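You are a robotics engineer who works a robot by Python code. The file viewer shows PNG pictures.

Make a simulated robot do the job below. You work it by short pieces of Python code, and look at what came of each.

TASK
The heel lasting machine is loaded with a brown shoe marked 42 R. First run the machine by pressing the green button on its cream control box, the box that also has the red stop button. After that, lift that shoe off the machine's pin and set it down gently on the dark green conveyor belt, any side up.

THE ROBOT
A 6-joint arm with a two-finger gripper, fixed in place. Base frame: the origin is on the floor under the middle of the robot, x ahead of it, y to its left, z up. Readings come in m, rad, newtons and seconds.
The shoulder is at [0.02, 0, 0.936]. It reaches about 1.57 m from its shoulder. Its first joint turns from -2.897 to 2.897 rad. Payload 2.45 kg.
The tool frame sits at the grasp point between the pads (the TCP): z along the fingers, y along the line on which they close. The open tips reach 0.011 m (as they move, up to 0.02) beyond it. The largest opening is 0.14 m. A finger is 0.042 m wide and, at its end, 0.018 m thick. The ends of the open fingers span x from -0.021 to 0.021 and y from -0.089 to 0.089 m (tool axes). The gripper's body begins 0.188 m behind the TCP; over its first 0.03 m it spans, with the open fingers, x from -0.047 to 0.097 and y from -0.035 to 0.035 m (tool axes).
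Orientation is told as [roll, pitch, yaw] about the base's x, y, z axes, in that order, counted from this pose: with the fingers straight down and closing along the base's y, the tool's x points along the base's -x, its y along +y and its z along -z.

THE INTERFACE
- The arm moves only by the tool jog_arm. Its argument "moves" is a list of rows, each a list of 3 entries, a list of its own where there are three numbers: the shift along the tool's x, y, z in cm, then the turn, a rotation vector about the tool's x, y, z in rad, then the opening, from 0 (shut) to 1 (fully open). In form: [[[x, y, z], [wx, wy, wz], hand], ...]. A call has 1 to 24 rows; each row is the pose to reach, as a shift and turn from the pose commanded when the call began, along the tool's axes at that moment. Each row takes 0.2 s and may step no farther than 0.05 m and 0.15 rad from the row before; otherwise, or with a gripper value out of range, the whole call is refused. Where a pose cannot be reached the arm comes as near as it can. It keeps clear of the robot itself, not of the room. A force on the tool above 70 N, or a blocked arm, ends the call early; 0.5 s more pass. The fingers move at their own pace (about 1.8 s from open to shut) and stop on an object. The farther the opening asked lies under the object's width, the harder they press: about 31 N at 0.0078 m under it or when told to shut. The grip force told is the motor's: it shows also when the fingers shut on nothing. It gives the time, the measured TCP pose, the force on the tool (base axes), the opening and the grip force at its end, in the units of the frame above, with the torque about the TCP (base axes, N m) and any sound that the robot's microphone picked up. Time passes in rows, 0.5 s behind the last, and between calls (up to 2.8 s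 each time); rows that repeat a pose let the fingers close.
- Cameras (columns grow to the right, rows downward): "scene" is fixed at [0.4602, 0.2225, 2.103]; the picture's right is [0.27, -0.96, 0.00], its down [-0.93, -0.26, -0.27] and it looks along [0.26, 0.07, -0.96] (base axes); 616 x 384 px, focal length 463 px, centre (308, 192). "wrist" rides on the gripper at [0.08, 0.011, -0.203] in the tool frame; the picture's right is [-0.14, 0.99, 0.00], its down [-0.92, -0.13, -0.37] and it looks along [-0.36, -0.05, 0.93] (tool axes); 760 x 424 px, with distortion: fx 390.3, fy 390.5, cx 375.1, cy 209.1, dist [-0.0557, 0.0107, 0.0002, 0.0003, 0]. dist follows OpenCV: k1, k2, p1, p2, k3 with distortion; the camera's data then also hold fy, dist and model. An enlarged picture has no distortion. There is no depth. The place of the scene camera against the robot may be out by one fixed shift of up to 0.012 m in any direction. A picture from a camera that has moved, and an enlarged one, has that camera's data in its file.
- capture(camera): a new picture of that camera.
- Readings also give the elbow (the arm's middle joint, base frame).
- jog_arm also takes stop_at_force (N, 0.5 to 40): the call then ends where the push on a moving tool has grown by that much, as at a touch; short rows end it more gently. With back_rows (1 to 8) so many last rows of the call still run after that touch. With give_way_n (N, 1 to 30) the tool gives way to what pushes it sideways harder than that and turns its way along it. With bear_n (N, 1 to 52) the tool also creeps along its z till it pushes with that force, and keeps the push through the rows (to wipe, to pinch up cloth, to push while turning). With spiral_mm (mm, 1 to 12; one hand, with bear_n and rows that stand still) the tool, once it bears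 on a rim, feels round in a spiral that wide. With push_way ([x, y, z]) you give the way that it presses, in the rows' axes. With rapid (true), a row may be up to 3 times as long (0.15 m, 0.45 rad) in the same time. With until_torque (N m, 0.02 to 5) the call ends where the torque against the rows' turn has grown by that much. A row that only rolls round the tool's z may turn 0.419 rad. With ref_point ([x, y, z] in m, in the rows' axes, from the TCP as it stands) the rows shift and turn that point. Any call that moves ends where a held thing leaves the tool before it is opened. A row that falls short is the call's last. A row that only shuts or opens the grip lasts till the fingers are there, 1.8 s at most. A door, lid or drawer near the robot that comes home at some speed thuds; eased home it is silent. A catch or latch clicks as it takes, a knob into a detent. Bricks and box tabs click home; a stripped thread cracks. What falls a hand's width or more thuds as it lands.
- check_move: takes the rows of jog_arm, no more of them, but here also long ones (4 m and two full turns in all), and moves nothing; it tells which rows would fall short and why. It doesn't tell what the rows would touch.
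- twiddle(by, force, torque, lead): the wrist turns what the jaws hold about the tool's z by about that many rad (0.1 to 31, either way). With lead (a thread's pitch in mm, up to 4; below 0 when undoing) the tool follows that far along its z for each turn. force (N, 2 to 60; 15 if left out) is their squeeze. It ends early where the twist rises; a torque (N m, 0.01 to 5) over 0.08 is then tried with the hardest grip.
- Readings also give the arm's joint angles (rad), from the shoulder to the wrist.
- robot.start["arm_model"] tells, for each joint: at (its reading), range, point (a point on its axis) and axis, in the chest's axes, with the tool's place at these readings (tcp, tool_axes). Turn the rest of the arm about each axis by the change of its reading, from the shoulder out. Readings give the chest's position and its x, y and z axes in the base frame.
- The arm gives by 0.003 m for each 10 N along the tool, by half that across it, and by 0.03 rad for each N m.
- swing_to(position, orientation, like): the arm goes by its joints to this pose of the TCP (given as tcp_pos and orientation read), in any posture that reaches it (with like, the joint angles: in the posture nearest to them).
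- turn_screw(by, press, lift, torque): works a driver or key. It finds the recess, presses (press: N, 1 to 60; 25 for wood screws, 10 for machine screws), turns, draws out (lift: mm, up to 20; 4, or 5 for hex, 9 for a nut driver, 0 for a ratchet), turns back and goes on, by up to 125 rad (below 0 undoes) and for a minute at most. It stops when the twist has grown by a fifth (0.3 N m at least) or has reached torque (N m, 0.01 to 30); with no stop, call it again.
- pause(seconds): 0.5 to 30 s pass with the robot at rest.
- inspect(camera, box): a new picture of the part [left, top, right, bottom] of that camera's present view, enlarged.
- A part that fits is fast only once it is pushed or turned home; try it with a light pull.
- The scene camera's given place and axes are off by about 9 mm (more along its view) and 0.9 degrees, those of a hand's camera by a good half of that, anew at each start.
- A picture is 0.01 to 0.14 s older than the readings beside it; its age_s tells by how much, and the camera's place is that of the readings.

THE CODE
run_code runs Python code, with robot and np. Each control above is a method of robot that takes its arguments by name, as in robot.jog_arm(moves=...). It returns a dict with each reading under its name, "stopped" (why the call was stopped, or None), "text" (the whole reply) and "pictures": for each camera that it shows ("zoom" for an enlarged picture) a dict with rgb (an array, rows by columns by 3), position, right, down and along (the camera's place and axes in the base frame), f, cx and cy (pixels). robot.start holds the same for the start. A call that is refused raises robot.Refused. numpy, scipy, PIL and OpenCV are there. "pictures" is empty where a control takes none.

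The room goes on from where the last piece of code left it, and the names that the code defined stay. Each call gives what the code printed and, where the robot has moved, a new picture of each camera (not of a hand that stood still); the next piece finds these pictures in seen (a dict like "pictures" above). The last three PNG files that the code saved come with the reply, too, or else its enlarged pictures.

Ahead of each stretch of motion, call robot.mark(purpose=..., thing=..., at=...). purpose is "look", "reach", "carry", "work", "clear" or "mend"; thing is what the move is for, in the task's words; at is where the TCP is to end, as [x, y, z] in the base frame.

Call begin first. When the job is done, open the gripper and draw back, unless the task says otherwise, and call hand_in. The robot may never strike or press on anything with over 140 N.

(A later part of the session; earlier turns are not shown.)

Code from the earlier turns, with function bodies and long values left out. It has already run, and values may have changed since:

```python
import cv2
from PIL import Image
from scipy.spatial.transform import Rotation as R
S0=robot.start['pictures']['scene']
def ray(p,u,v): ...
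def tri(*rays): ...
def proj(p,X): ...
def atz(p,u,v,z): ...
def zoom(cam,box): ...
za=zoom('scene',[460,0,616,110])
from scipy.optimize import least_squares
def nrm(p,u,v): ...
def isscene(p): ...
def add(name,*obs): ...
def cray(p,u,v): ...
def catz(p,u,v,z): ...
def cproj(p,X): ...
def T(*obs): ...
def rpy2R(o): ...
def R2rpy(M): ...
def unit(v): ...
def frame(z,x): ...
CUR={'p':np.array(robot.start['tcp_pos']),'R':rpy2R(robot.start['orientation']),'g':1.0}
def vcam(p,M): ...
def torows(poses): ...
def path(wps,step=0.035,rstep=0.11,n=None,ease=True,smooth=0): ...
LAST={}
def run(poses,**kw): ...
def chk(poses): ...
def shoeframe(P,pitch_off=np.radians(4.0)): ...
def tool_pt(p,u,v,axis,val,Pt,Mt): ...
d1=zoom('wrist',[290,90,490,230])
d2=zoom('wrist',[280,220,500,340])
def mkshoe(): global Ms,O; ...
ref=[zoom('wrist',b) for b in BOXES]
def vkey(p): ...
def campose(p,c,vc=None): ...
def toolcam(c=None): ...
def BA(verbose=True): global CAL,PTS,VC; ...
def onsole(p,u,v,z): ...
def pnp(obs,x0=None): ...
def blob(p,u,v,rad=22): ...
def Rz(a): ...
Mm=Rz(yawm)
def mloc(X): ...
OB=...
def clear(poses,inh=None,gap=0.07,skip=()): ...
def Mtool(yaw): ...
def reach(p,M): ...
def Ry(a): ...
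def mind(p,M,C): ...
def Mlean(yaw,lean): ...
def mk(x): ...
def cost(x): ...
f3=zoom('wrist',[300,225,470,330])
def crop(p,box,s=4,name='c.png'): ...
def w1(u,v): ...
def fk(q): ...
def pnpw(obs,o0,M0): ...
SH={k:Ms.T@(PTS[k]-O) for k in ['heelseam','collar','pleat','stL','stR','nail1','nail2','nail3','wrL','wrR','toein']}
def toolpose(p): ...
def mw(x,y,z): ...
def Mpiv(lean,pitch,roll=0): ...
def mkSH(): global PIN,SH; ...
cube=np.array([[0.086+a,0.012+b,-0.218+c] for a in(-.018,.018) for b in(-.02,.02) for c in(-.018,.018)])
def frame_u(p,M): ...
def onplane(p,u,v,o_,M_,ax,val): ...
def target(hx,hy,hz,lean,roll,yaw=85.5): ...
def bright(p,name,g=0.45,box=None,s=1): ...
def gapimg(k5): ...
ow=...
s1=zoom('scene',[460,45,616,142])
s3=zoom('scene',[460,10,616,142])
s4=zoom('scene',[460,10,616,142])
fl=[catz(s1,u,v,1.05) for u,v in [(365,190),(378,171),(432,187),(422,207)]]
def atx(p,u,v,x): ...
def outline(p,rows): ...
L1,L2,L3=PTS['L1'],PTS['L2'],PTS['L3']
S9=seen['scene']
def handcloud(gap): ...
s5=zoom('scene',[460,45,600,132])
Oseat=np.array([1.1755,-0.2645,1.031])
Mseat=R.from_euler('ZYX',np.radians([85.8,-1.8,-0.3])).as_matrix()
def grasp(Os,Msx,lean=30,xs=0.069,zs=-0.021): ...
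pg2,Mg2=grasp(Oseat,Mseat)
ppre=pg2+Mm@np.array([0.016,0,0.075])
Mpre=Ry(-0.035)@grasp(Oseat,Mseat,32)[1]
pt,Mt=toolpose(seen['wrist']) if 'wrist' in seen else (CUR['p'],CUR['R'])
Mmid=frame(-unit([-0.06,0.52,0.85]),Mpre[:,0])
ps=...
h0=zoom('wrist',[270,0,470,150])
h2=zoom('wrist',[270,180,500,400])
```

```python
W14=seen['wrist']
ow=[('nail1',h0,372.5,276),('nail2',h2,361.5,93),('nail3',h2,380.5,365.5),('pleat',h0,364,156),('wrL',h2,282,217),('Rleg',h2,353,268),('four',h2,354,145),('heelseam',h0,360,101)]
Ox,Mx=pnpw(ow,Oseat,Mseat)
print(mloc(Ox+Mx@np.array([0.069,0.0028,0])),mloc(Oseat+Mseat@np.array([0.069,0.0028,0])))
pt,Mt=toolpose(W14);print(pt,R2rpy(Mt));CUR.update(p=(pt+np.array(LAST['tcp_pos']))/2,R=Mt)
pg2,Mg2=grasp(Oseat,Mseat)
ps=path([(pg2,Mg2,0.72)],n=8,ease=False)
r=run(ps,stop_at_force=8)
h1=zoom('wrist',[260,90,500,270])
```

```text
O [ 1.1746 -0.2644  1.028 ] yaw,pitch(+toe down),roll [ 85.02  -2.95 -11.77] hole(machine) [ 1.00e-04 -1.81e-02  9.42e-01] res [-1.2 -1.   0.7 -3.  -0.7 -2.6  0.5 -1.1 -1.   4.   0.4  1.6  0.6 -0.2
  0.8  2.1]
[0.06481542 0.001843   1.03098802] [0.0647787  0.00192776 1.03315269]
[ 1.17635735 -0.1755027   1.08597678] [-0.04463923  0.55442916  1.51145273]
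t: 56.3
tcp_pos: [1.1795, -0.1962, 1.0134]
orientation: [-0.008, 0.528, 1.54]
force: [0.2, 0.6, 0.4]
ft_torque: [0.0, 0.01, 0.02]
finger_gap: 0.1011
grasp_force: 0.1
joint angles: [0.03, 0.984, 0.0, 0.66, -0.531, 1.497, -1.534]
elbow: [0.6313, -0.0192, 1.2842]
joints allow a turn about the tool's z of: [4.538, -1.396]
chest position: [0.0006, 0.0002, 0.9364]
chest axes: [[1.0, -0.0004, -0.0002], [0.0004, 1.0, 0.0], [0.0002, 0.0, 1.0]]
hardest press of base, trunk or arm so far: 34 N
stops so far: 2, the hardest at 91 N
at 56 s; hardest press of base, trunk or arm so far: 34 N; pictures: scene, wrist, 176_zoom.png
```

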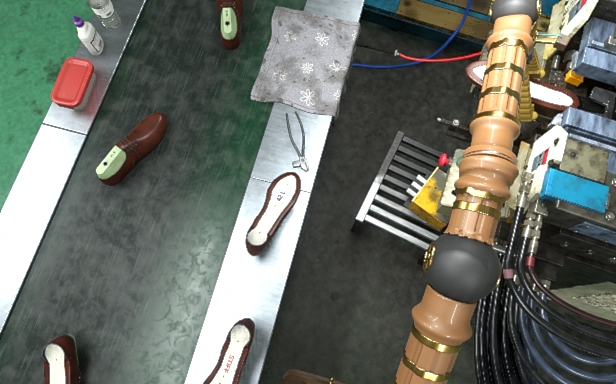

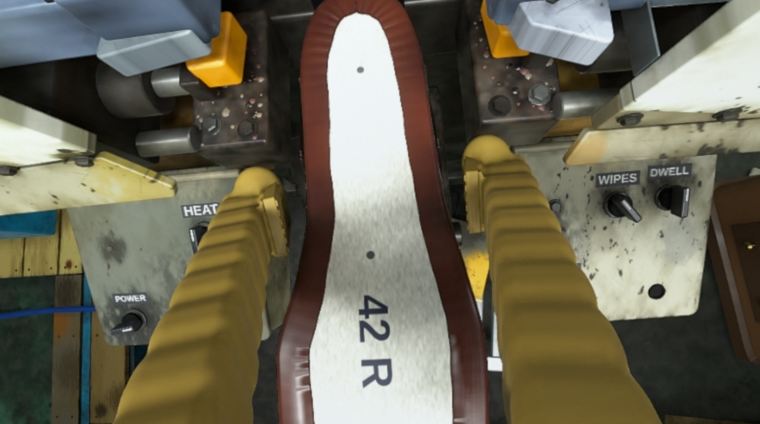

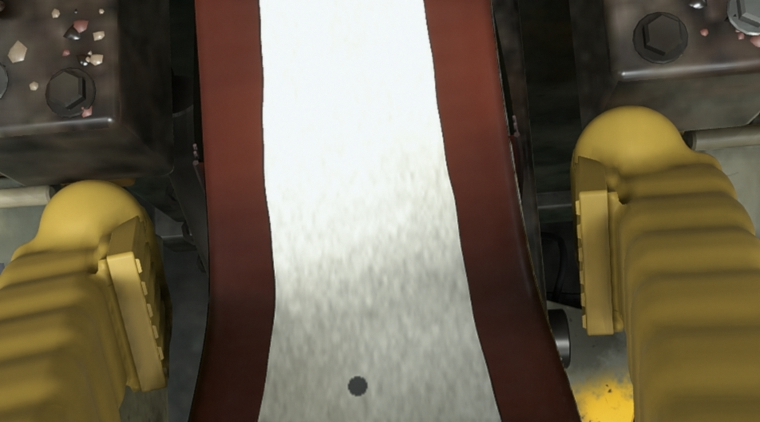

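```python
W15=seen['wrist'];B2=[[290,0,440,100],[270,220,500,424]]
ref2=[zoom('wrist',b) for b in B2]
r=run([(CUR['p'],CUR['R'],0.0)]*3)
c2_=[zoom('wrist',b) for b in B2]
```

```text
t: 57.9
tcp_pos: [1.1801, -0.1965, 1.0131]
orientation: [-0.009, 0.53, 1.54]
force: [-1.3, 1.6, 0.4]
mean force: [-0.71, 0.17, 0.13]
ft_torque: [0.12, 0.02, -0.01]
finger_gap: 0.0839
grasp_force: 30.0
joint angles: [0.03, 0.984, 0.0, 0.663, -0.532, 1.494, -1.532]
elbow: [0.6301, -0.0207, 1.2855]
joints allow a turn about the tool's z of: [4.538, -1.396]
chest position: [0.0006, 0.0002, 0.9364]
chest axes: [[1.0, -0.0004, -0.0002], [0.0004, 1.0, 0.0], [0.0002, 0.0, 1.0]]
hardest press of base, trunk or arm so far: 34 N
stops so far: 2, the hardest at 91 N
at 58 s; hardest press of base, trunk or arm so far: 34 N; pictures: scene, wrist, 179_zoom.png, 181_zoom.png, 182_zoom.png
```

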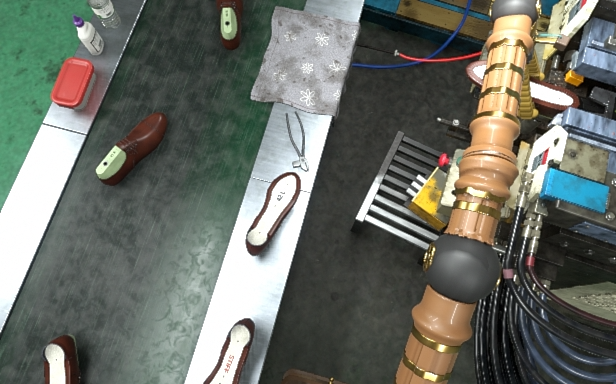

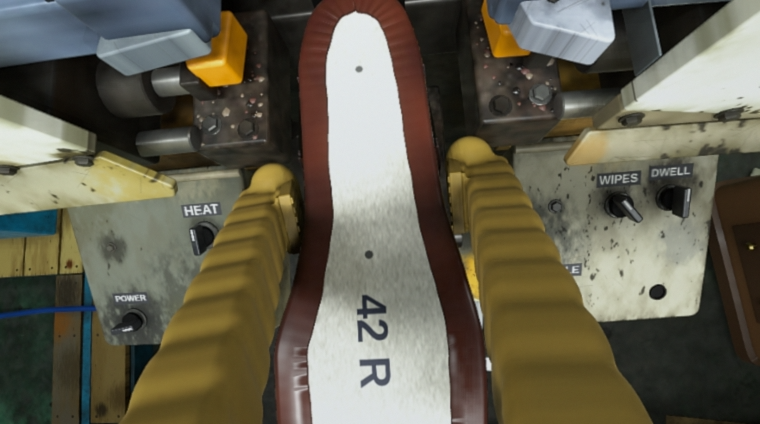

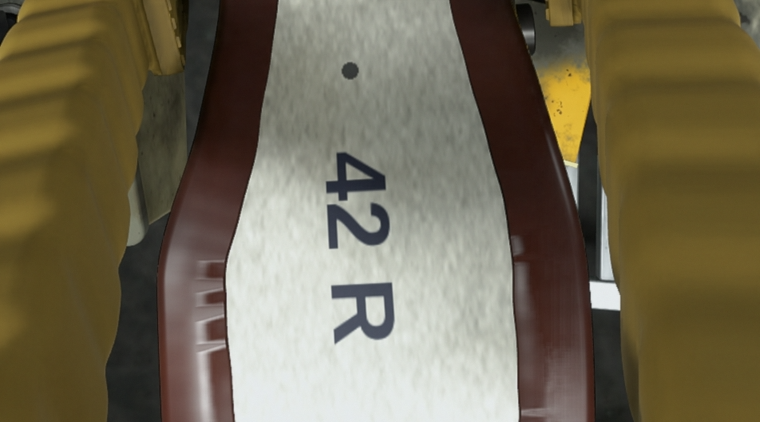

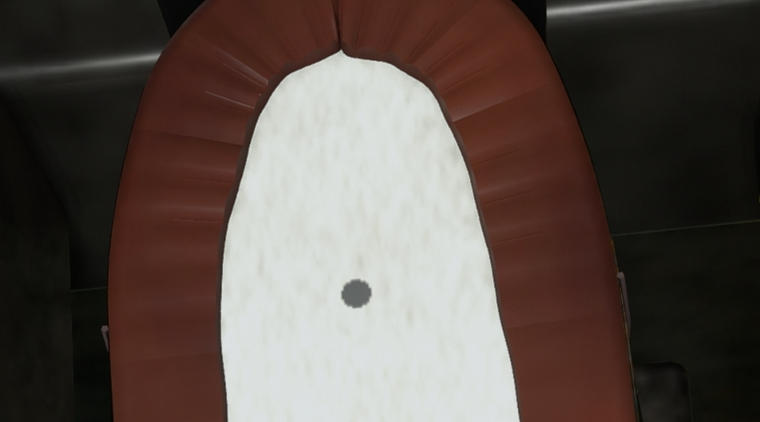

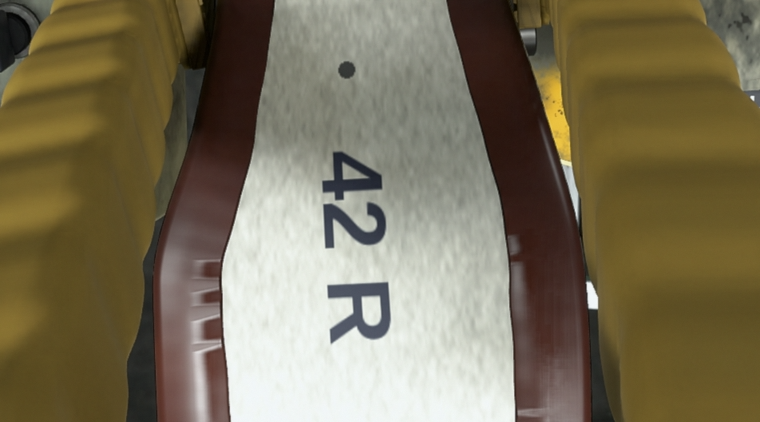

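```python
h1=zoom('wrist',[260,90,500,270]);Image.fromarray(h1['rgb']).save('h1.png')
pL=CUR['p']+np.array([0,0,0.038]);print(reach(pL,CUR['R']),frame_u(pL,CUR['R']))
robot.mark(purpose='carry',thing='brown shoe 42 R, off the pin to the conveyor belt',at=[0.72,0.68,0.77])
r=run(path([(pL,CUR['R'],0.0)],n=10),stop_at_force=22)
c2_=[zoom('wrist',b) for b in B2]
for i,z in enumerate(c2_): Image.fromarray(z['rgb']).save(f'c2_{i}.png')
```

```text
1.2252089538330355 583.7055384117764
t: 60.2
tcp_pos: [1.1783, -0.1968, 1.0508]
orientation: [-0.009, 0.531, 1.541]
force: [0.0, -1.2, -8.2]
ft_torque: [-0.09, 0.01, 0.0]
finger_gap: 0.0839
grasp_force: 29.8
joint angles: [0.03, 0.988, 0.0, 0.588, -0.532, 1.557, -1.569]
elbow: [0.6281, -0.0143, 1.2828]
joints allow a turn about the tool's z of: [4.538, -1.396]
chest position: [0.0006, 0.0002, 0.9364]
chest axes: [[1.0, -0.0004, -0.0003], [0.0004, 1.0, 0.0], [0.0003, 0.0, 1.0]]
hardest press of base, trunk or arm so far: 34 N
stops so far: 2, the hardest at 91 N
at 60 s; hardest press of base, trunk or arm so far: 34 N; pictures: scene, wrist, h1.png, c2_0.png, c2_1.png
```

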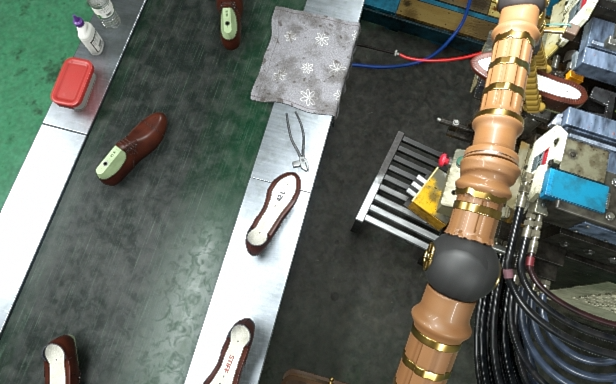

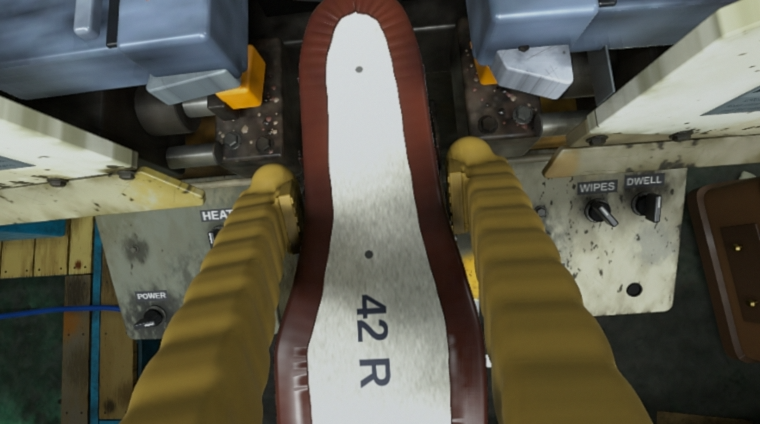

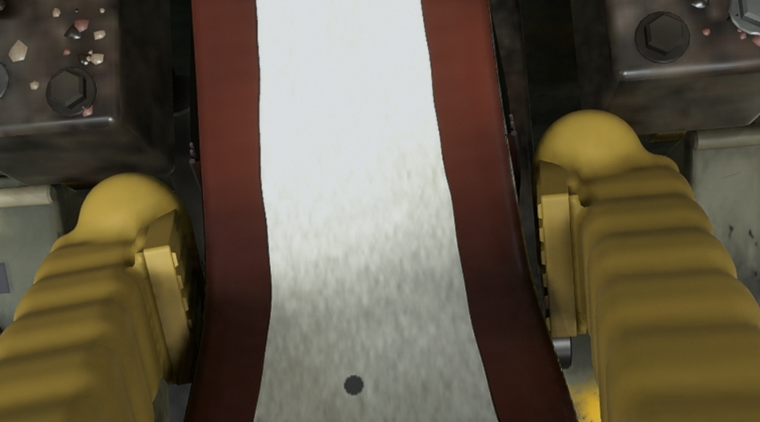

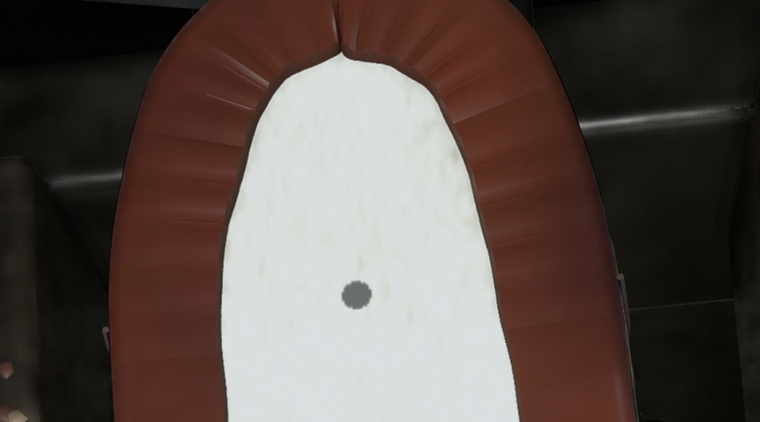

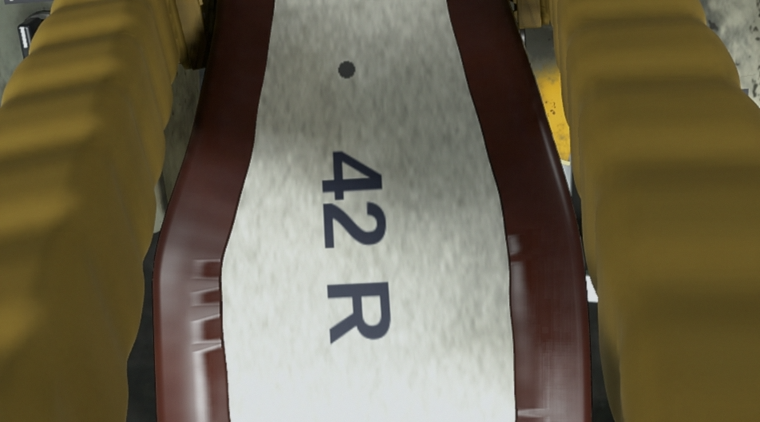

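```python
pG=np.array([1.1798,-0.1963,1.0132]);MG=rpy2R([-0.009,0.53,1.54]);inh=(MG.T@(Oseat+[0.0006,0,0]-pG),MG.T@Mseat);print('TCP in shoe',inh[1].T@-inh[0])
for k in ('shoe','shoe2'): OB.pop(k,None)
def Msh(yaw,pitch,roll=0): return R.from_euler('ZYX',np.radians([yaw,pitch,roll])).as_matrix()@inh[1].T
Mend=Msh(155,19.3);pend=np.array([0.885,0.668,0.85])
wps=[([1.175,-0.168,1.09],Msh(86,-1.5,-2),0),([1.155,-0.07,1.125],Msh(88,0,-3),0),([1.07,0.16,1.09],Msh(108,6),0),([0.93,0.55,0.97],Msh(146,16.5),0),(pend,Mend,0)]
dense=path(wps,step=0.004,rstep=1,ease=False,smooth=9)
P=np.array([CUR['p']]+[p for p,_,_ in dense]);s=np.r_[0,np.cumsum(np.linalg.norm(np.diff(P,axis=0),axis=1))];print('len',s[-1])
w=np.array([.012,.022,.03,.038,.044]+[.049]*15+[.044,.036,.026,.013]);print(w.sum())
ss=np.cumsum(w)/w.sum()*s[-1];ps=[dense[min(len(dense)-1,np.argmin(abs(s[1:]-x)))] for x in ss]
st=np.linalg.norm(np.diff([CUR['p']]+[p for p,_,_ in ps],axis=0),axis=1);print(st.round(3),max(R.from_matrix(a[1].T@b[1]).magnitude() for a,b in zip(ps[:-1],ps[1:])))
clear(dense[:70:3],inh,gap=0.084);print(max(reach(p,M) for p,M,g in ps));print(np.array([p for p,_,_ in ps]).round(3))
chk(ps);chk([ps[5],ps[11],ps[17],ps[23],(pend-[0,0,0.11],Mend,0)])
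```

```text
TCP in shoe [ 0.06769502  0.00140915 -0.01992908]
len 1.0015619719661264
1.0
[0.012 0.023 0.03  0.035 0.043 0.051 0.048 0.048 0.052 0.048 0.048 0.052
 0.048 0.048 0.048 0.052 0.048 0.048 0.051 0.047 0.044 0.036 0.028 0.012] 0.08278233275107738
[((np.float64(0.01), 0), ('shoe', 'pin')), ((np.float64(0.016), 0), ('shoe', 'wiperplate')), ((np.float64(0.02), 0), ('shoe', 'rest')), ((np.float64(0.022), 0), ('hand', 'wip1')), ((np.float64(0.024), 3), ('shoe', 'blue1')), ((np.float64(0.028), 0), ('shoe', 'blue-1')), ((np.float64(0.029), 0), ('hand', 'holdtop'))]
1.2252015863363834
[[ 1.177 -0.188  1.06 ]
 [ 1.175 -0.173  1.077]
 [ 1.171 -0.149  1.095]
 [ 1.164 -0.116  1.108]
 [ 1.155 -0.076  1.12 ]
 [ 1.139 -0.027  1.119]
 [ 1.123  0.017  1.112]
 [ 1.106  0.062  1.105]
 [ 1.089  0.11   1.098]
 [ 1.072  0.154  1.09 ]
 [ 1.056  0.198  1.078]
 [ 1.04   0.245  1.064]
 [ 1.024  0.288  1.051]
 [ 1.008  0.332  1.037]
 [ 0.993  0.375  1.024]
 [ 0.976  0.422  1.009]
 [ 0.96   0.465  0.996]
 [ 0.945  0.509  0.983]
 [ 0.929  0.553  0.963]
 [ 0.916  0.587  0.933]
 [ 0.905  0.617  0.902]
 [ 0.895  0.641  0.878]
 [ 0.888  0.66   0.858]
 [ 0.885  0.668  0.85 ]]
every row is in reach
every row is in reach
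at 60 s; hardest press of base, trunk or arm so far: 34 N; pictures: scene, wrist
```

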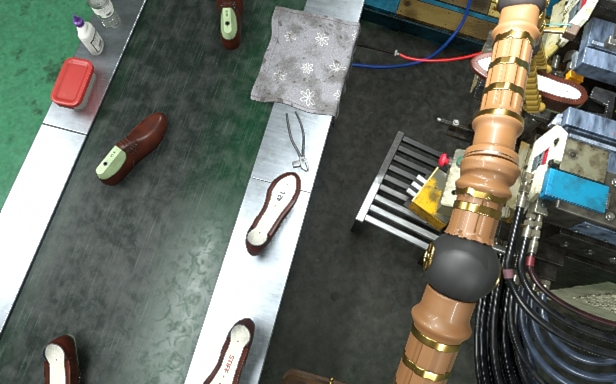

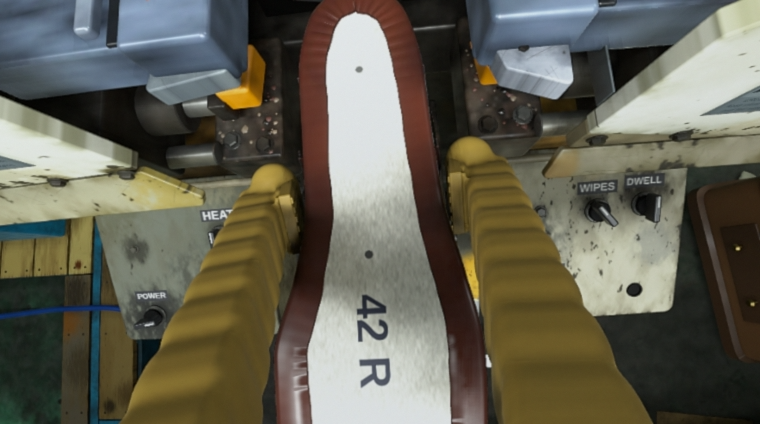

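```python
pend=np.array([0.887,0.662,0.86])
wps=[([1.175,-0.168,1.09],Msh(86,-1.5,-2),0),([1.145,-0.075,1.12],Msh(88,0,-3),0),([1.045,0.15,1.075],Msh(108,6),0),([0.92,0.55,0.955],Msh(147,17),0),(pend,Mend,0)]
dense=path(wps,step=0.001,rstep=1,ease=False,smooth=32)
P=np.array([CUR['p']]+[p for p,_,_ in dense]);s=np.r_[0,np.cumsum(np.linalg.norm(np.diff(P,axis=0),axis=1))];print('len',s[-1])
w=np.array([.012,.022,.03,.038,.044]+[.049]*15+[.044,.036,.026,.013])
ss=np.cumsum(w)/w.sum()*s[-1];ps=[dense[min(len(dense)-1,np.argmin(abs(s[1:]-x)))] for x in ss]
st=np.linalg.norm(np.diff([CUR['p']]+[p for p,_,_ in ps],axis=0),axis=1);print(st.max())
clear(dense[40:300:10],inh,gap=0.084)
assert st.max()<0.05
r=run(ps)
c3_=[zoom('wrist',b) for b in B2];s6=zoom('scene',[90,80,330,260])
```

```text
len 0.9818753112193386
0.04895542062130276
[((np.float64(0.023), 0), ('shoe', 'blue1')), ((np.float64(0.029), 20), ('shoe', 'rest')), ((np.float64(0.03), 2), ('shoe', 'wip1')), ((np.float64(0.035), 0), ('shoe', 'blue-1')), ((np.float64(0.037), 0), ('shoe', 'pin')), ((np.float64(0.039), 0), ('shoe', 'wiperplate')), ((np.float64(0.039), 0), ('shoe', 'yel1'))]
t: 65.5
tcp_pos: [0.8886, 0.659, 0.8548]
orientation: [0.027, 0.904, 2.771]
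force: [0.5, -0.2, -9.9]
ft_torque: [-0.09, -0.13, -0.02]
finger_gap: 0.0836
grasp_force: 30.0
joint angles: [-0.873, 0.819, 0.0, 1.47, -1.173, 0.955, -1.103]
elbow: [0.3697, 0.4189, 1.3796]
joints allow a turn about the tool's z of: [4.014, -1.92]
chest position: [0.0006, 0.0004, 0.9364]
chest axes: [[1.0, -0.0004, -0.0002], [0.0004, 1.0, -0.0002], [0.0002, 0.0002, 1.0]]
hardest press of base, trunk or arm so far: 34 N
stops so far: 2, the hardest at 91 N
at 65 s; hardest press of base, trunk or arm so far: 34 N; pictures: scene, wrist, 193_zoom.png, 194_zoom.png, 195_zoom.png
```

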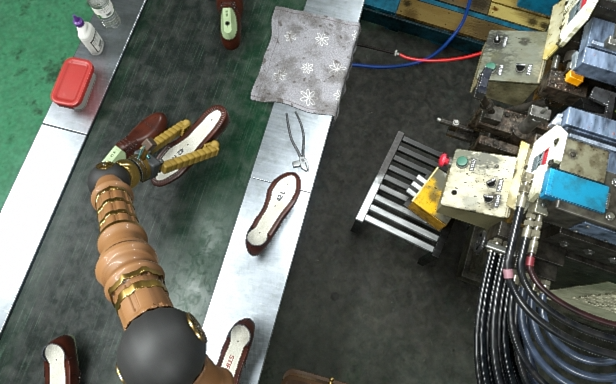

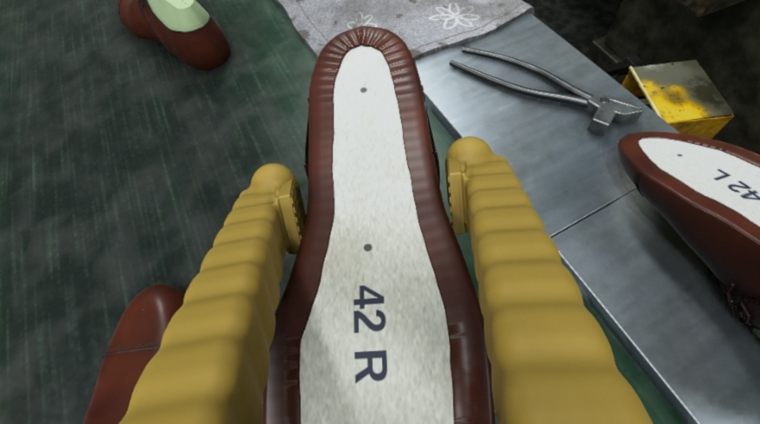

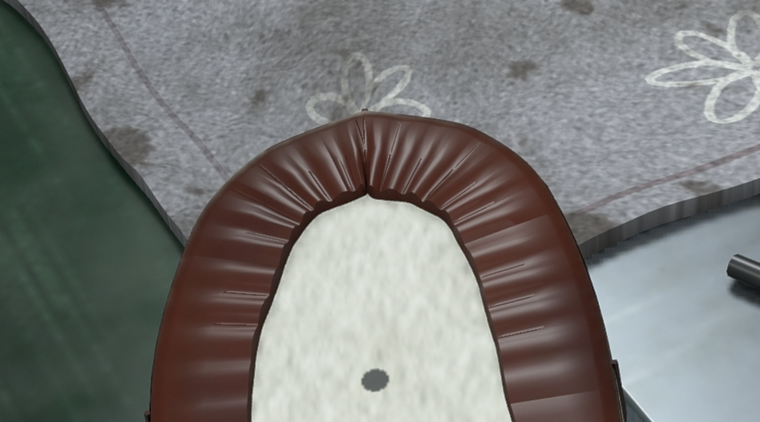

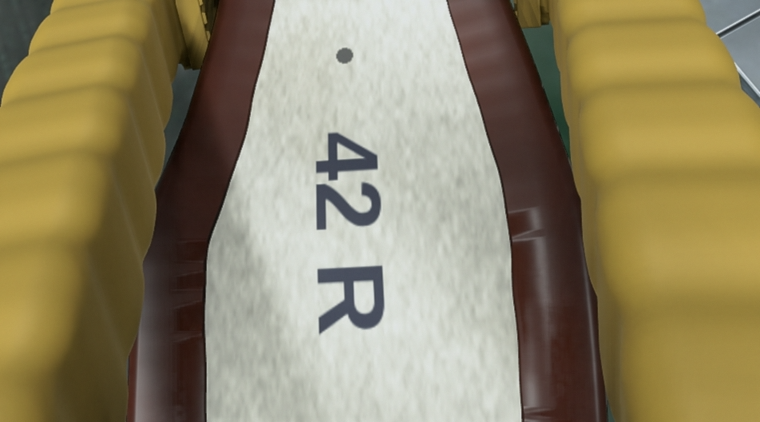

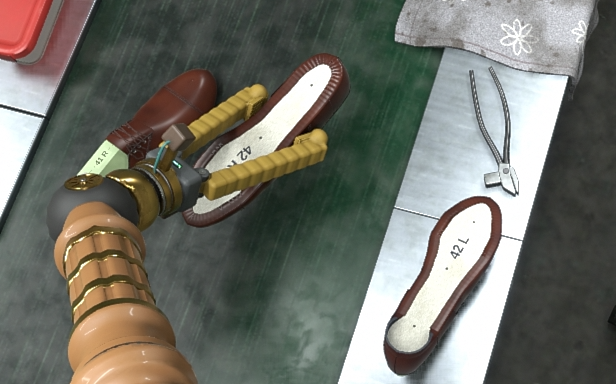

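```python
W16=seen['wrist'];s7=zoom('scene',[140,95,243,195])
ow=[('nail1',c3_[0],375,380),('nail2',c3_[1],344.5,55.5),('pleat',c3_[0],368,193),('wrL',c3_[1],207,242),('wrR',c3_[1],508,213),('Rleg',c3_[1],319,335),('four',c3_[1],328,132),('heelseam',c3_[0],364,112)]
i0=pnp([('nail1',c2_[0],356,294),('nail2',c2_[1],347,69.5),('pleat',c2_[0],341,50),('wrL',c2_[1],221,260),('wrR',c2_[1],508,236),('Rleg',c2_[1],331,344),('four',c2_[1],333,151)]);print('before: TCP in shoe',i0[1].T@-i0[0])
i1_=pnp(ow);print('now: TCP in shoe',i1_[1].T@-i1_[0])
pt,Mt=toolpose(W16);print(pt,R2rpy(Mt))
Ox,Mx=pnpw(ow,pt+Mt@i1_[0],Mt@i1_[1])
for k in ['nail1','nail3','pleat','toein']: print(k,cproj(s7,Ox+Mx@SH[k]).round())
```

```text
origin [0.0673 0.0013 0.0228] rot deg [ -2.12 -32.76  -4.02] sd [0.0001 0.0001 0.0002] [1.11 0.21 0.37] res [-1.   0.5 -0.2 -6.9 -0.3  0.1  2.9  6.  -3.3  8.1  0.2 -4.4  1.5 -3.7]
before: TCP in shoe [ 0.06886921  0.00349434 -0.01721631]
origin [0.055  0.0015 0.041 ] rot deg [  6.73 -46.69  -0.46] sd [0.0001 0.0001 0.0002] [0.94 0.17 0.43] res [ -0.5  -1.4  -2.  -10.3  -2.1  -1.6   6.1   6.4   0.   14.1  -1.3  -7.3
  -1.1  -5.1  -0.    4.5]
now: TCP in shoe [ 0.06759651  0.00079134 -0.01196603]
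[0.8875674  0.65881474 0.85501267] [0.02422195 0.90260581 2.76612745]
O [0.9483 0.6322 0.8729] yaw,pitch(+toe down),roll [154.46   5.17   6.42] hole(machine) [0.8609 0.2891 0.7858] res [-0.4 -1.2 -1.7 -8.6 -1.7 -1.3  5.1  5.4  0.  11.7 -1.1 -6.1 -0.9 -4.2
 -0.   3.8]
nail1 [392.  94.]
nail3 [216. 278.]
pleat [422.  59.]
toein [178. 325.]
at 65 s; hardest press of base, trunk or arm so far: 34 N; pictures: 197_zoom.png
```

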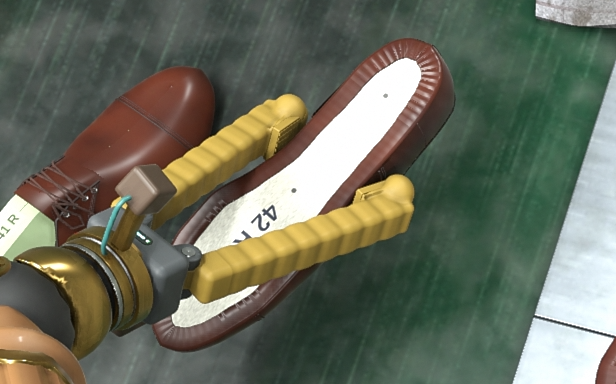

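```python
H0=zoom('wrist',[270,0,470,150]);H1=zoom('wrist',[270,120,500,270]);H2=zoom('wrist',[280,270,530,424]);H3=zoom('wrist',[270,180,500,400]);H4=zoom('wrist',[270,200,500,400]);H5=zoom('wrist',[270,30,470,180])
A0,A1,A2=ref
VS=[[('nail1',A1,317,64),('nail2',A2,340,64),('pleat',A0,321,251),('wrL',A2,205,283),('wrR',A2,552,234),('Rleg',A2,343,338),('four',A2,331,161),('heelseam',A0,296,70)],
[('nail1',A1,309,78),('nail2',A2,326,47),('nail3',A2,377,373),('pleat',A0,307,275),('wrL',A2,197,230),('wrR',A2,527,207),('Rleg',A2,327,287),('four',A2,316,134)],
[('nail1',A1,330,155),('nail2',f3,352,178),('nail3',f3,372,335),('pleat',A1,313,13),('wrL',f3,206,291),('Rleg',f3,333,306),('four',f3,336,231),('heelseam',A0,344,348)],
[('nail1',H1,329.5,71.5),('nail2',H2,314.5,52.5),('nail3',H2,335,260.5),('pleat',H0,354,214),('wrL',H2,212,178),('Rleg',H2,305,210),('four',H2,305,111),('heelseam',H0,342,98)],
[('nail1',H0,374.5,352.5),('nail2',H2,306.5,92.5),('pleat',H0,364,170),('wrL',H2,177,297),('wrR',H2,475,272),('Rleg',H2,291,368),('four',H2,293,183),('heelseam',H0,358,80)],
[('nail1',H0,375,356.5),('nail2',H2,305,91.5),('pleat',H0,365,190),('wrL',H2,165,310),('wrR',H2,485,285),('Rleg',H2,289,399),('four',H2,291,189),('heelseam',H0,361,113)],
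[('nail1',H0,372.5,276),('nail2',H3,361.5,93),('nail3',H3,380.5,365.5),('pleat',H0,364,156),('wrL',H3,282,217),('wrR',H3,467,196),('Rleg',H3,353,268),('four',H3,354,145),('heelseam',H0,360,101)],
[('nail1',c2_[0],356,294),('nail2',c2_[1],347,69.5),('pleat',c2_[0],341,50),('wrL',c2_[1],221,260),('wrR',c2_[1],508,236),('Rleg',c2_[1],331,344),('four',c2_[1],333,151)],
ow]
import io,contextlib
with contextlib.redirect_stdout(io.StringIO()): init=[pnp(v) for v in VS]
Bm=np.diag([-1.,1,-1]);free=['pleat','wrL','wrR','Rleg','four','heelseam','nail2','nail3']
x0=np.r_[np.concatenate([np.r_[o,R.from_matrix(Bm@Q).as_rotvec()] for o,Q in init]),np.zeros(3*len(free))];oc,Mc=toolcam();nv=len(VS)
def f(x):
    S=dict(SH);out=[]
    for j,k in enumerate(free): d=x[6*nv+3*j:6*nv+3*j+3];S[k]=SH[k]+d;out.append(d/(0.0005 if 'nail' in k else 0.004))
    for i,v in enumerate(VS):
        Q=Bm@R.from_rotvec(x[6*i+3:6*i+6]).as_matrix()
        for k,p,u,w_ in v: q=Mc.T@(x[6*i:6*i+3]+Q@S[k]-oc);out.append((q[:2]/q[2]-nrm(p,u,w_))/0.001)
    out.append(x[3:4]/0.004)
    return np.concatenate(out)
s=least_squares(f,x0,x_scale=0.01,loss='soft_l1',f_scale=1.5);print('rms',np.sqrt((s.fun**2).mean()))
for j,k in enumerate(free): print(k,s.x[6*nv+3*j:6*nv+3*j+3].round(4))
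for i in range(nv): print(i,s.x[6*i:6*i+3].round(4),np.degrees(s.x[6*i+3:6*i+6]).round(1))
for j,k in enumerate(free): SH[k]=SH[k]+s.x[6*nv+3*j:6*nv+3*j+3]
inh=pnp(ow);Ox,Mx=pnpw(ow,pt+Mt@inh[0],Mt@inh[1]);print('TCP in shoe',inh[1].T@-inh[0])
i0=pnp(VS[7]);print('on the pin',np.degrees(R.from_matrix(MG@i0[1]).as_euler('ZYX')).round(1))
Image.fromarray(s7['rgb']).save('s7.png')
```

```text
rms 0.500357356614265
pleat [-0.0003  0.     -0.0005]
wrL [-0.0024  0.0006  0.0026]
wrR [-0.0038 -0.0003  0.0041]
Rleg [-0.0013  0.0004  0.0014]
four [-0.0004  0.0002  0.0011]
heelseam [-0.0004 -0.      0.0007]
nail2 [ 0.0004  0.0001 -0.0001]
nail3 [-0.0001 -0.     -0.    ]
0 [ 0.0353 -0.0002 -0.0149] [ 0.  -0.5 -0.4]
1 [ 0.0338 -0.0017 -0.0181] [ 4.5  5.5 -0.8]
2 [ 0.0238  0.0006 -0.0317] [ 1.8 37.3 -4.3]
3 [ 0.033   0.0016 -0.0114] [ 1.  15.1 -3.6]
4 [0.0381 0.0022 0.0149] [  0.2 -17.1  -4.3]
5 [0.0358 0.0017 0.024 ] [  0.6 -26.4  -3.9]
6 [0.0448 0.0012 0.0951] [  4.6 -34.7  -1.3]
7 [0.0674 0.0017 0.0206] [  3.5 -33.5  -2.2]
8 [0.055  0.0017 0.038 ] [  4.  -46.7  -1.7]
origin [0.055  0.0017 0.0379] rot deg [  4.06 -46.74  -1.73] sd [0.0001 0.0001 0.0002] [0.97 0.16 0.45] res [ 0.   0.  -0.3 -0.5 -0.4 -0.7  0.4  0.7  0.5  0.7 -0.5 -1.  -0.   0.
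  0.2  0.7]
O [0.9459 0.6329 0.8747] yaw,pitch(+toe down),roll [154.35   5.08   3.54] hole(machine) [0.8656 0.2899 0.7872] res [ 0.   0.  -0.2 -0.4 -0.3 -0.6  0.3  0.6  0.4  0.6 -0.4 -0.8 -0.   0.
  0.2  0.6]
TCP in shoe [ 0.0653128   0.00108721 -0.0140388 ]
origin [0.0674 0.0017 0.0206] rot deg [  3.51 -33.51  -2.19] sd [0.0001 0.0001 0.0002] [1.56 0.25 0.56] res [ 0.3  0.1 -0.5 -0.3  0.1 -0.2  0.7  0.4 -0.2 -0.6 -0.5  0.4  0.2  0.1]
on the pin [85.5 -3.1  2.4]
at 65 s; hardest press of base, trunk or arm so far: 34 N; pictures: s7.png
```

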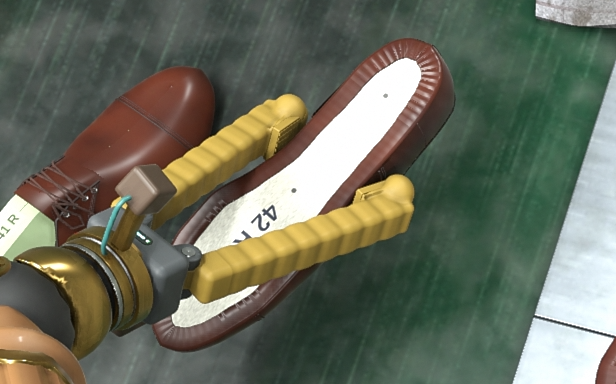

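```python
CUR.update(p=(pt+np.array(LAST['tcp_pos']))/2,R=Mt)
tdir=np.array([np.cos(np.radians(154.4)),np.sin(np.radians(154.4)),0]);ldir=np.cross([0,0,1],tdir)
Md=R.from_rotvec(tdir*np.radians(-1.0)+ldir*np.radians(3.0)).as_matrix()@Mt
p0=CUR['p'].copy();zs_=[0.84,0.825,0.81,0.795,0.785]+list(np.arange(0.782,0.7535,-0.003))
ps=[(np.r_[p0[:2],z],Mt@R.from_rotvec(R.from_matrix(Mt.T@Md).as_rotvec()*min(1,(i+1)/4)).as_matrix(),0.0) for i,z in enumerate(zs_)];print(len(ps))
robot.mark(purpose='carry',thing='brown shoe 42 R onto the conveyor belt',at=[0.872,0.667,0.755])
r=run(ps,stop_at_force=4.5)
c3_=[zoom('wrist',b) for b in B2]
```

```text
15
t: 70.8
tcp_pos: [0.8853, 0.6583, 0.7599]
orientation: [0.015, 0.952, 2.762]
force: [-0.6, 0.3, -6.7]
ft_torque: [-0.01, -0.05, 0.01]
finger_gap: 0.0836
grasp_force: 29.9
joint angles: [-0.881, 0.911, 0.0, 1.506, -1.309, 0.939, -0.915]
elbow: [0.3926, 0.4496, 1.3261]
joints allow a turn about the tool's z of: [3.84, -2.094]
chest position: [0.0005, 0.0004, 0.9364]
chest axes: [[1.0, -0.0004, -0.0002], [0.0004, 1.0, -0.0002], [0.0002, 0.0002, 1.0]]
hardest press of base, trunk or arm so far: 34 N
stops so far: 2, the hardest at 91 N
stopped in row 15: the force on the tool changed by as much as was asked; the commanded pose now lies on the row's line, as far along as the tool got
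at 71 s; hardest press of base, trunk or arm so far: 34 N; pictures: scene, wrist, 205_zoom.png, 206_zoom.png
```

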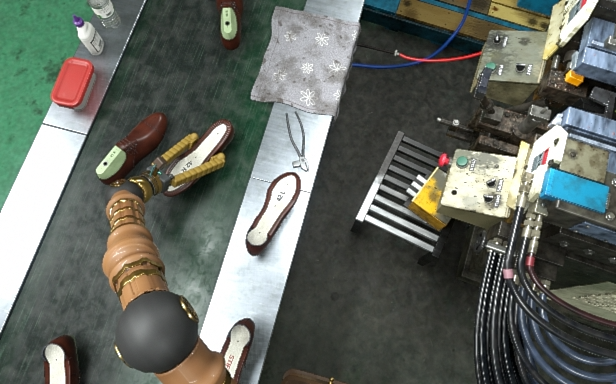

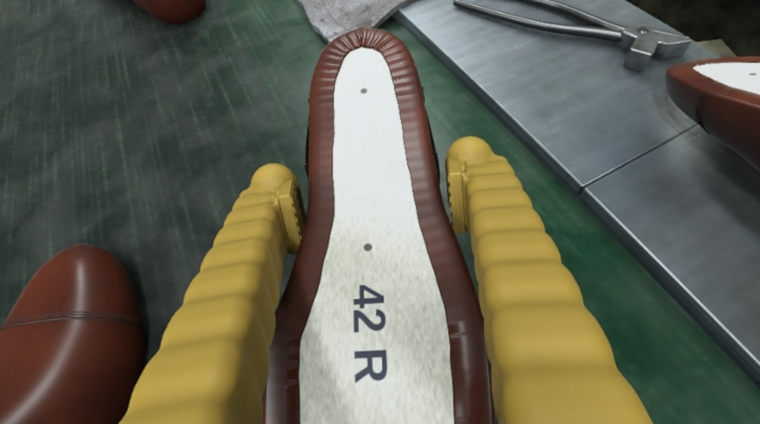

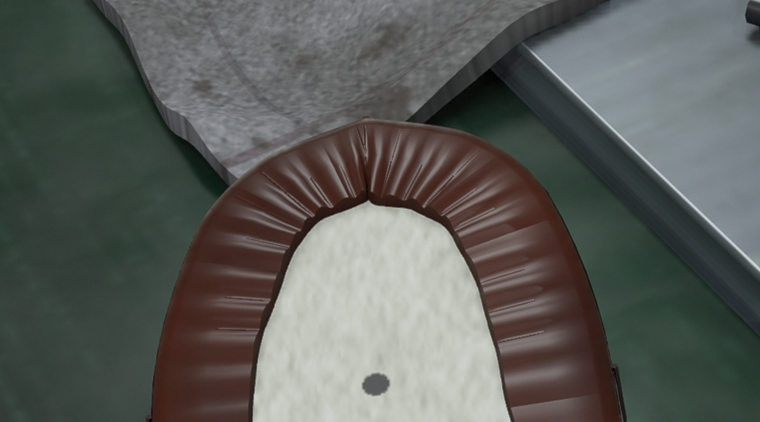

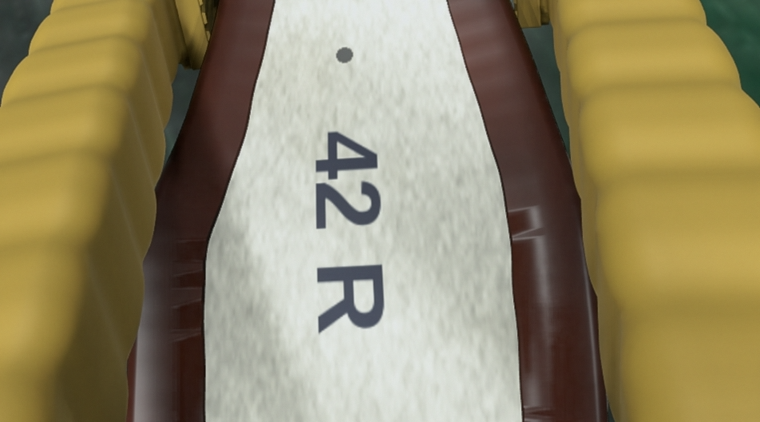

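```python
pt,Mt=toolpose(seen['wrist']);CUR.update(p=(pt+np.array(LAST['tcp_pos']))/2,R=Mt)
def EP(a): a=np.radians(a);return tdir*(0.035*np.cos(a)+0.082*np.sin(a))+np.array([0,0,1])*(-0.035*np.sin(a)+0.082*np.cos(a))
p0=CUR['p'].copy()
ps=[(p0+EP(a)-EP(7.5)-[0,0,0.001],Mt,0.0) for a in np.linspace(9,22,10)]
r=run(ps,stop_at_force=10)
c3_=[zoom('wrist',b) for b in B2]
```

```text
t: 73.2
tcp_pos: [0.8738, 0.6638, 0.7524]
orientation: [0.021, 0.952, 2.764]
force: [0.0, -0.5, -4.4]
ft_torque: [-0.13, -0.12, 0.0]
finger_gap: 0.0836
grasp_force: 29.4
joint angles: [-0.895, 0.918, 0.0, 1.511, -1.307, 0.948, -0.899]
elbow: [0.3872, 0.4568, 1.3261]
joints allow a turn about the tool's z of: [3.84, -2.094]
chest position: [0.0005, 0.0004, 0.9364]
chest axes: [[1.0, -0.0004, -0.0001], [0.0004, 1.0, -0.0002], [0.0001, 0.0002, 1.0]]
hardest press of base, trunk or arm so far: 34 N
stops so far: 2, the hardest at 91 N
stopped in row 9: the force on the tool changed by as much as was asked; the commanded pose now lies on the row's line, as far along as the tool got
at 73 s; hardest press of base, trunk or arm so far: 34 N; pictures: scene, wrist, 209_zoom.png, 210_zoom.png
```

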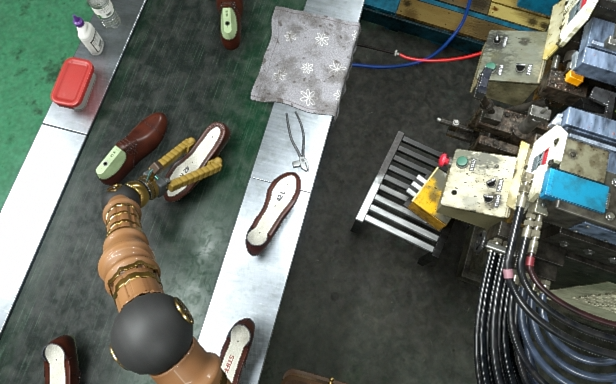

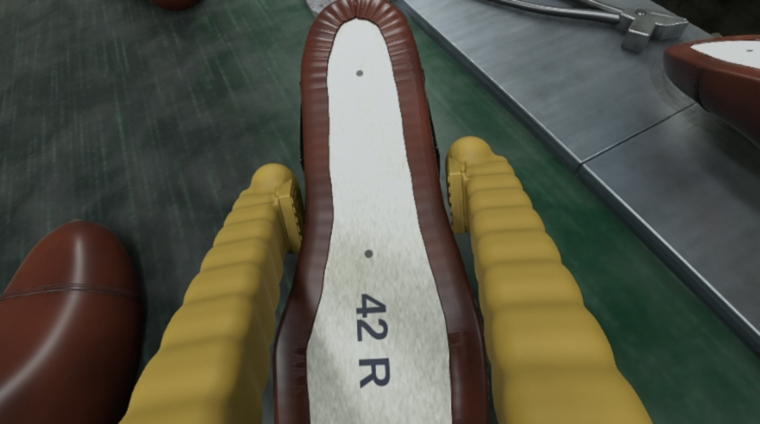

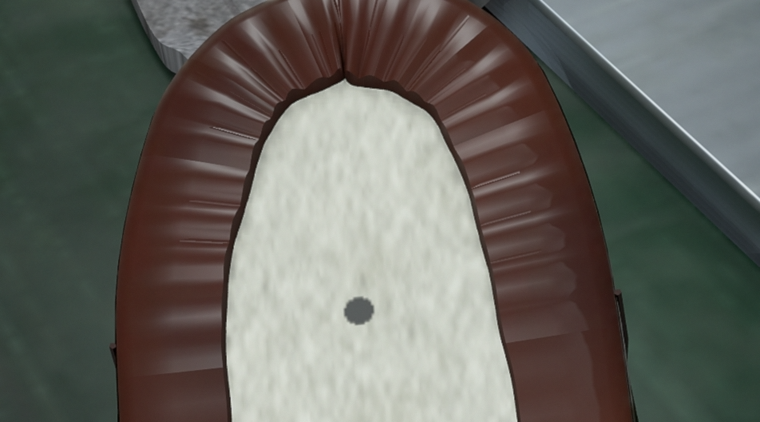

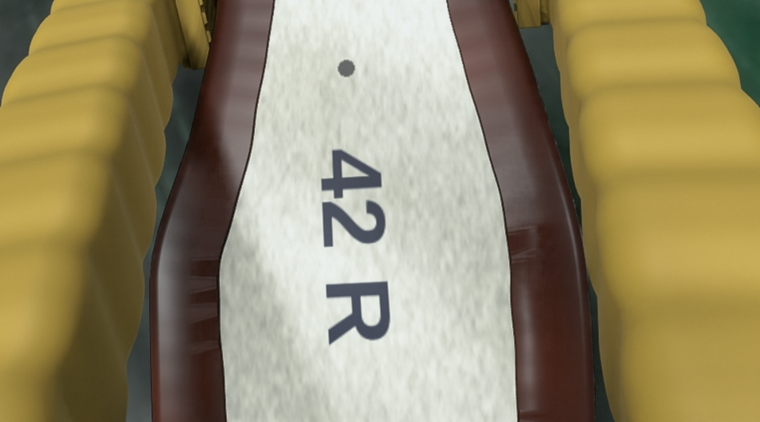

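```python
ow=[('nail1',c3_[0],359,310.5),('nail2',c3_[1],346.5,68.5),('pleat',c3_[0],345,77),('wrL',c3_[1],220,261),('wrR',c3_[1],507,230),('Rleg',c3_[1],329,345),('four',c3_[1],333,149)]
pt,Mt=toolpose(seen['wrist']);inh=pnp(ow);Ox,Mx=pnpw(ow,pt+Mt@inh[0],Mt@inh[1])
CUR.update(p=(pt+np.array(LAST['tcp_pos']))/2,R=Mt)
pitch=np.degrees(R.from_matrix(Mx).as_euler('ZYX'))[1];assert 16<pitch<24
p0=CUR['p'].copy();CUR['g']=0.85
Mup=R.from_rotvec(-ldir*np.radians(22)).as_matrix()@Mt
pu=p0+tdir*0.06+np.array([0,0,0.19])
ps=[(p0,Mt,0.85)]+path([(p0+tdir*0.015+[0,0,0.07],Mt,0.9),(pu,Mup,1.0)],step=0.028,smooth=0.8)
robot.mark(purpose='clear',thing='brown shoe 42 R on the conveyor belt',at=pu.tolist())
r=run(ps)
s8=zoom('scene',[110,90,290,230])
```

```text
origin [0.0652 0.0012 0.0241] rot deg [ -3.39 -35.25  -4.56] sd [0.0001 0.0001 0.0002] [1.85 0.21 0.68] res [-1.4  0.5  0.1 -0.4  0.2 -0.2 -1.6 -1.4  0.1  2.6  1.4 -1.   1.   0. ]
O [0.9244 0.6415 0.792 ] yaw,pitch(+toe down),roll [154.16  19.1   -4.94] hole(machine) [0.877  0.2879 0.7091] res [-1.2  0.4  0.1 -0.3  0.1 -0.2 -1.3 -1.2  0.1  2.1  1.2 -0.9  0.8  0. ]
t: 77.1
tcp_pos: [0.8186, 0.6889, 0.9389]
orientation: [-0.015, 0.57, 2.75]
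force: [0.4, 0.2, 0.3]
ft_torque: [0.0, 0.02, -0.01]
finger_gap: 0.1384
grasp_force: 0.1
joint angles: [-0.867, 0.691, 0.0, 1.408, -0.675, 0.953, -1.51]
elbow: [0.3348, 0.3697, 1.4448]
joints allow a turn about the tool's z of: [4.363, -1.396]
chest position: [0.0005, 0.0003, 0.9364]
chest axes: [[1.0, -0.0004, -0.0001], [0.0004, 1.0, -0.0001], [0.0001, 0.0001, 1.0]]
hardest press of base, trunk or arm so far: 34 N
stops so far: 2, the hardest at 91 N
at 77 s; hardest press of base, trunk or arm so far: 34 N; pictures: scene, wrist, 213_zoom.png
```

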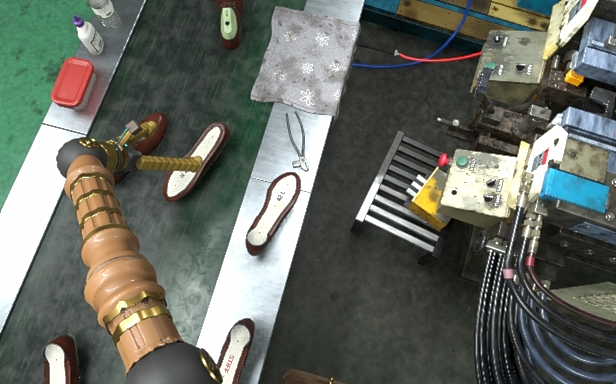

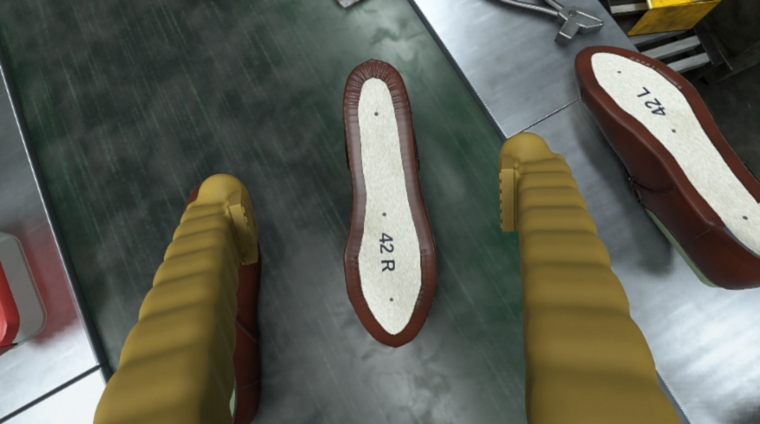

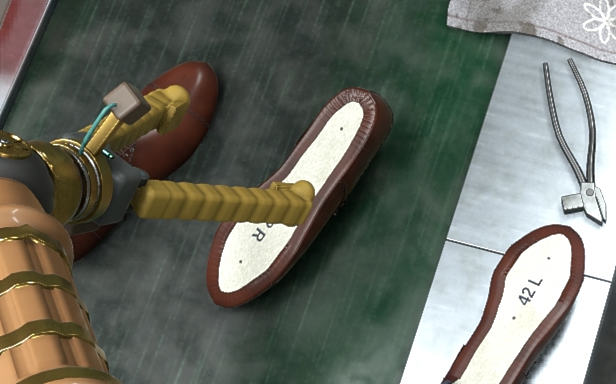

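```python
Sf=robot.capture(camera='scene')['pictures']['scene']
d=np.abs(cv2.GaussianBlur(Sf['rgb'],(3,3),0).astype(float)-cv2.GaussianBlur(S0['rgb'],(3,3),0)).max(2)
Image.fromarray(np.clip(d*3,0,255).astype(np.uint8)).resize((1232,768)).save('diff.png')
zf1=zoom('scene',[420,0,616,230]);Image.fromarray(zf1['rgb']).save('fin.png')
print(T((s8,341,129),(seen['wrist'],376,114)),T((s8,240,262),(seen['wrist'],391.5,299)))
```

```text
(array([0.9233, 0.6436, 0.7935]), array([0., 0.])) (array([0.761 , 0.7205, 0.7357]), array([0.001, 0.001]))
at 77 s; hardest press of base, trunk or arm so far: 34 N; pictures: diff.png, fin.png
```

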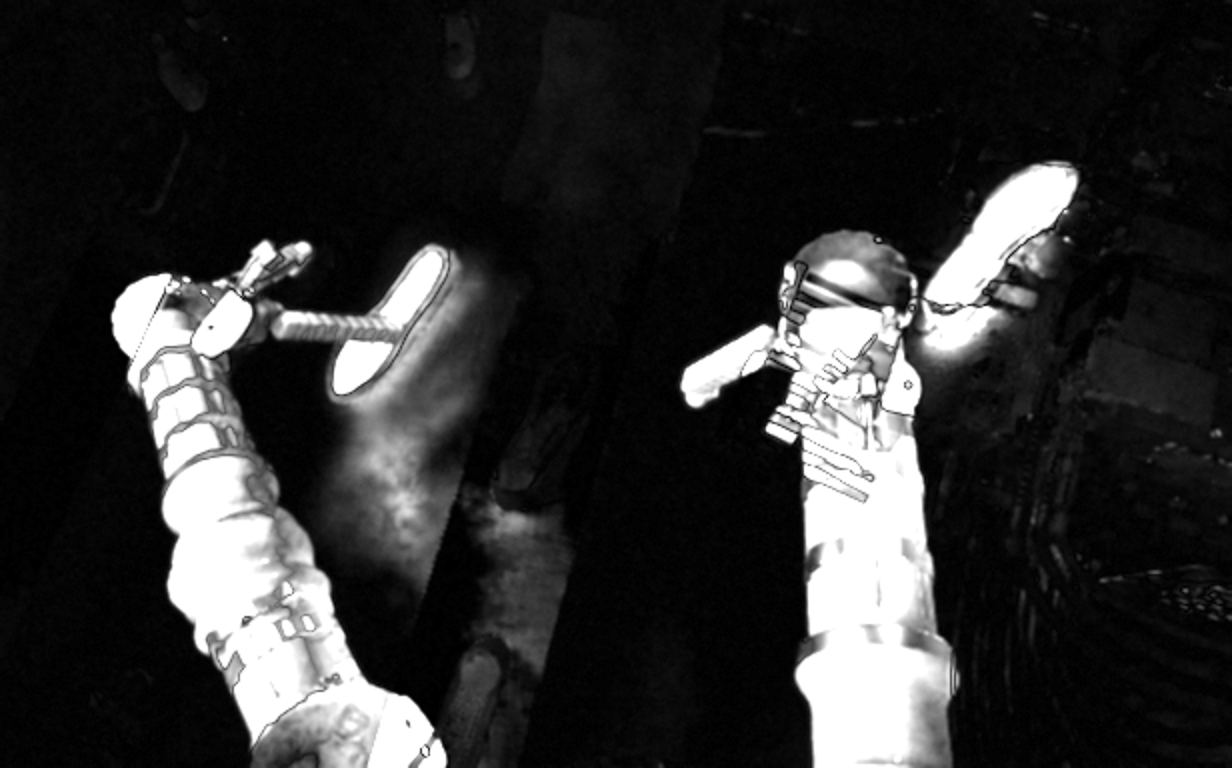

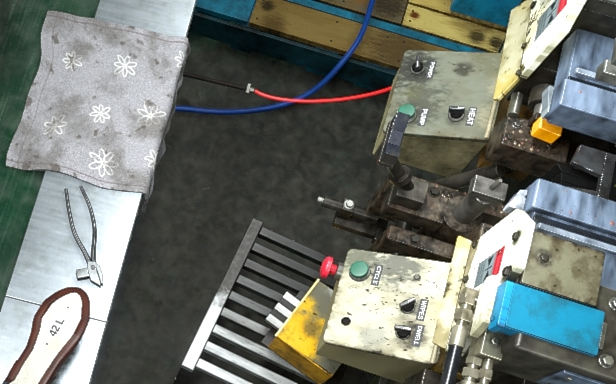

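Request:
hand_in()

```text
Handed in.
```

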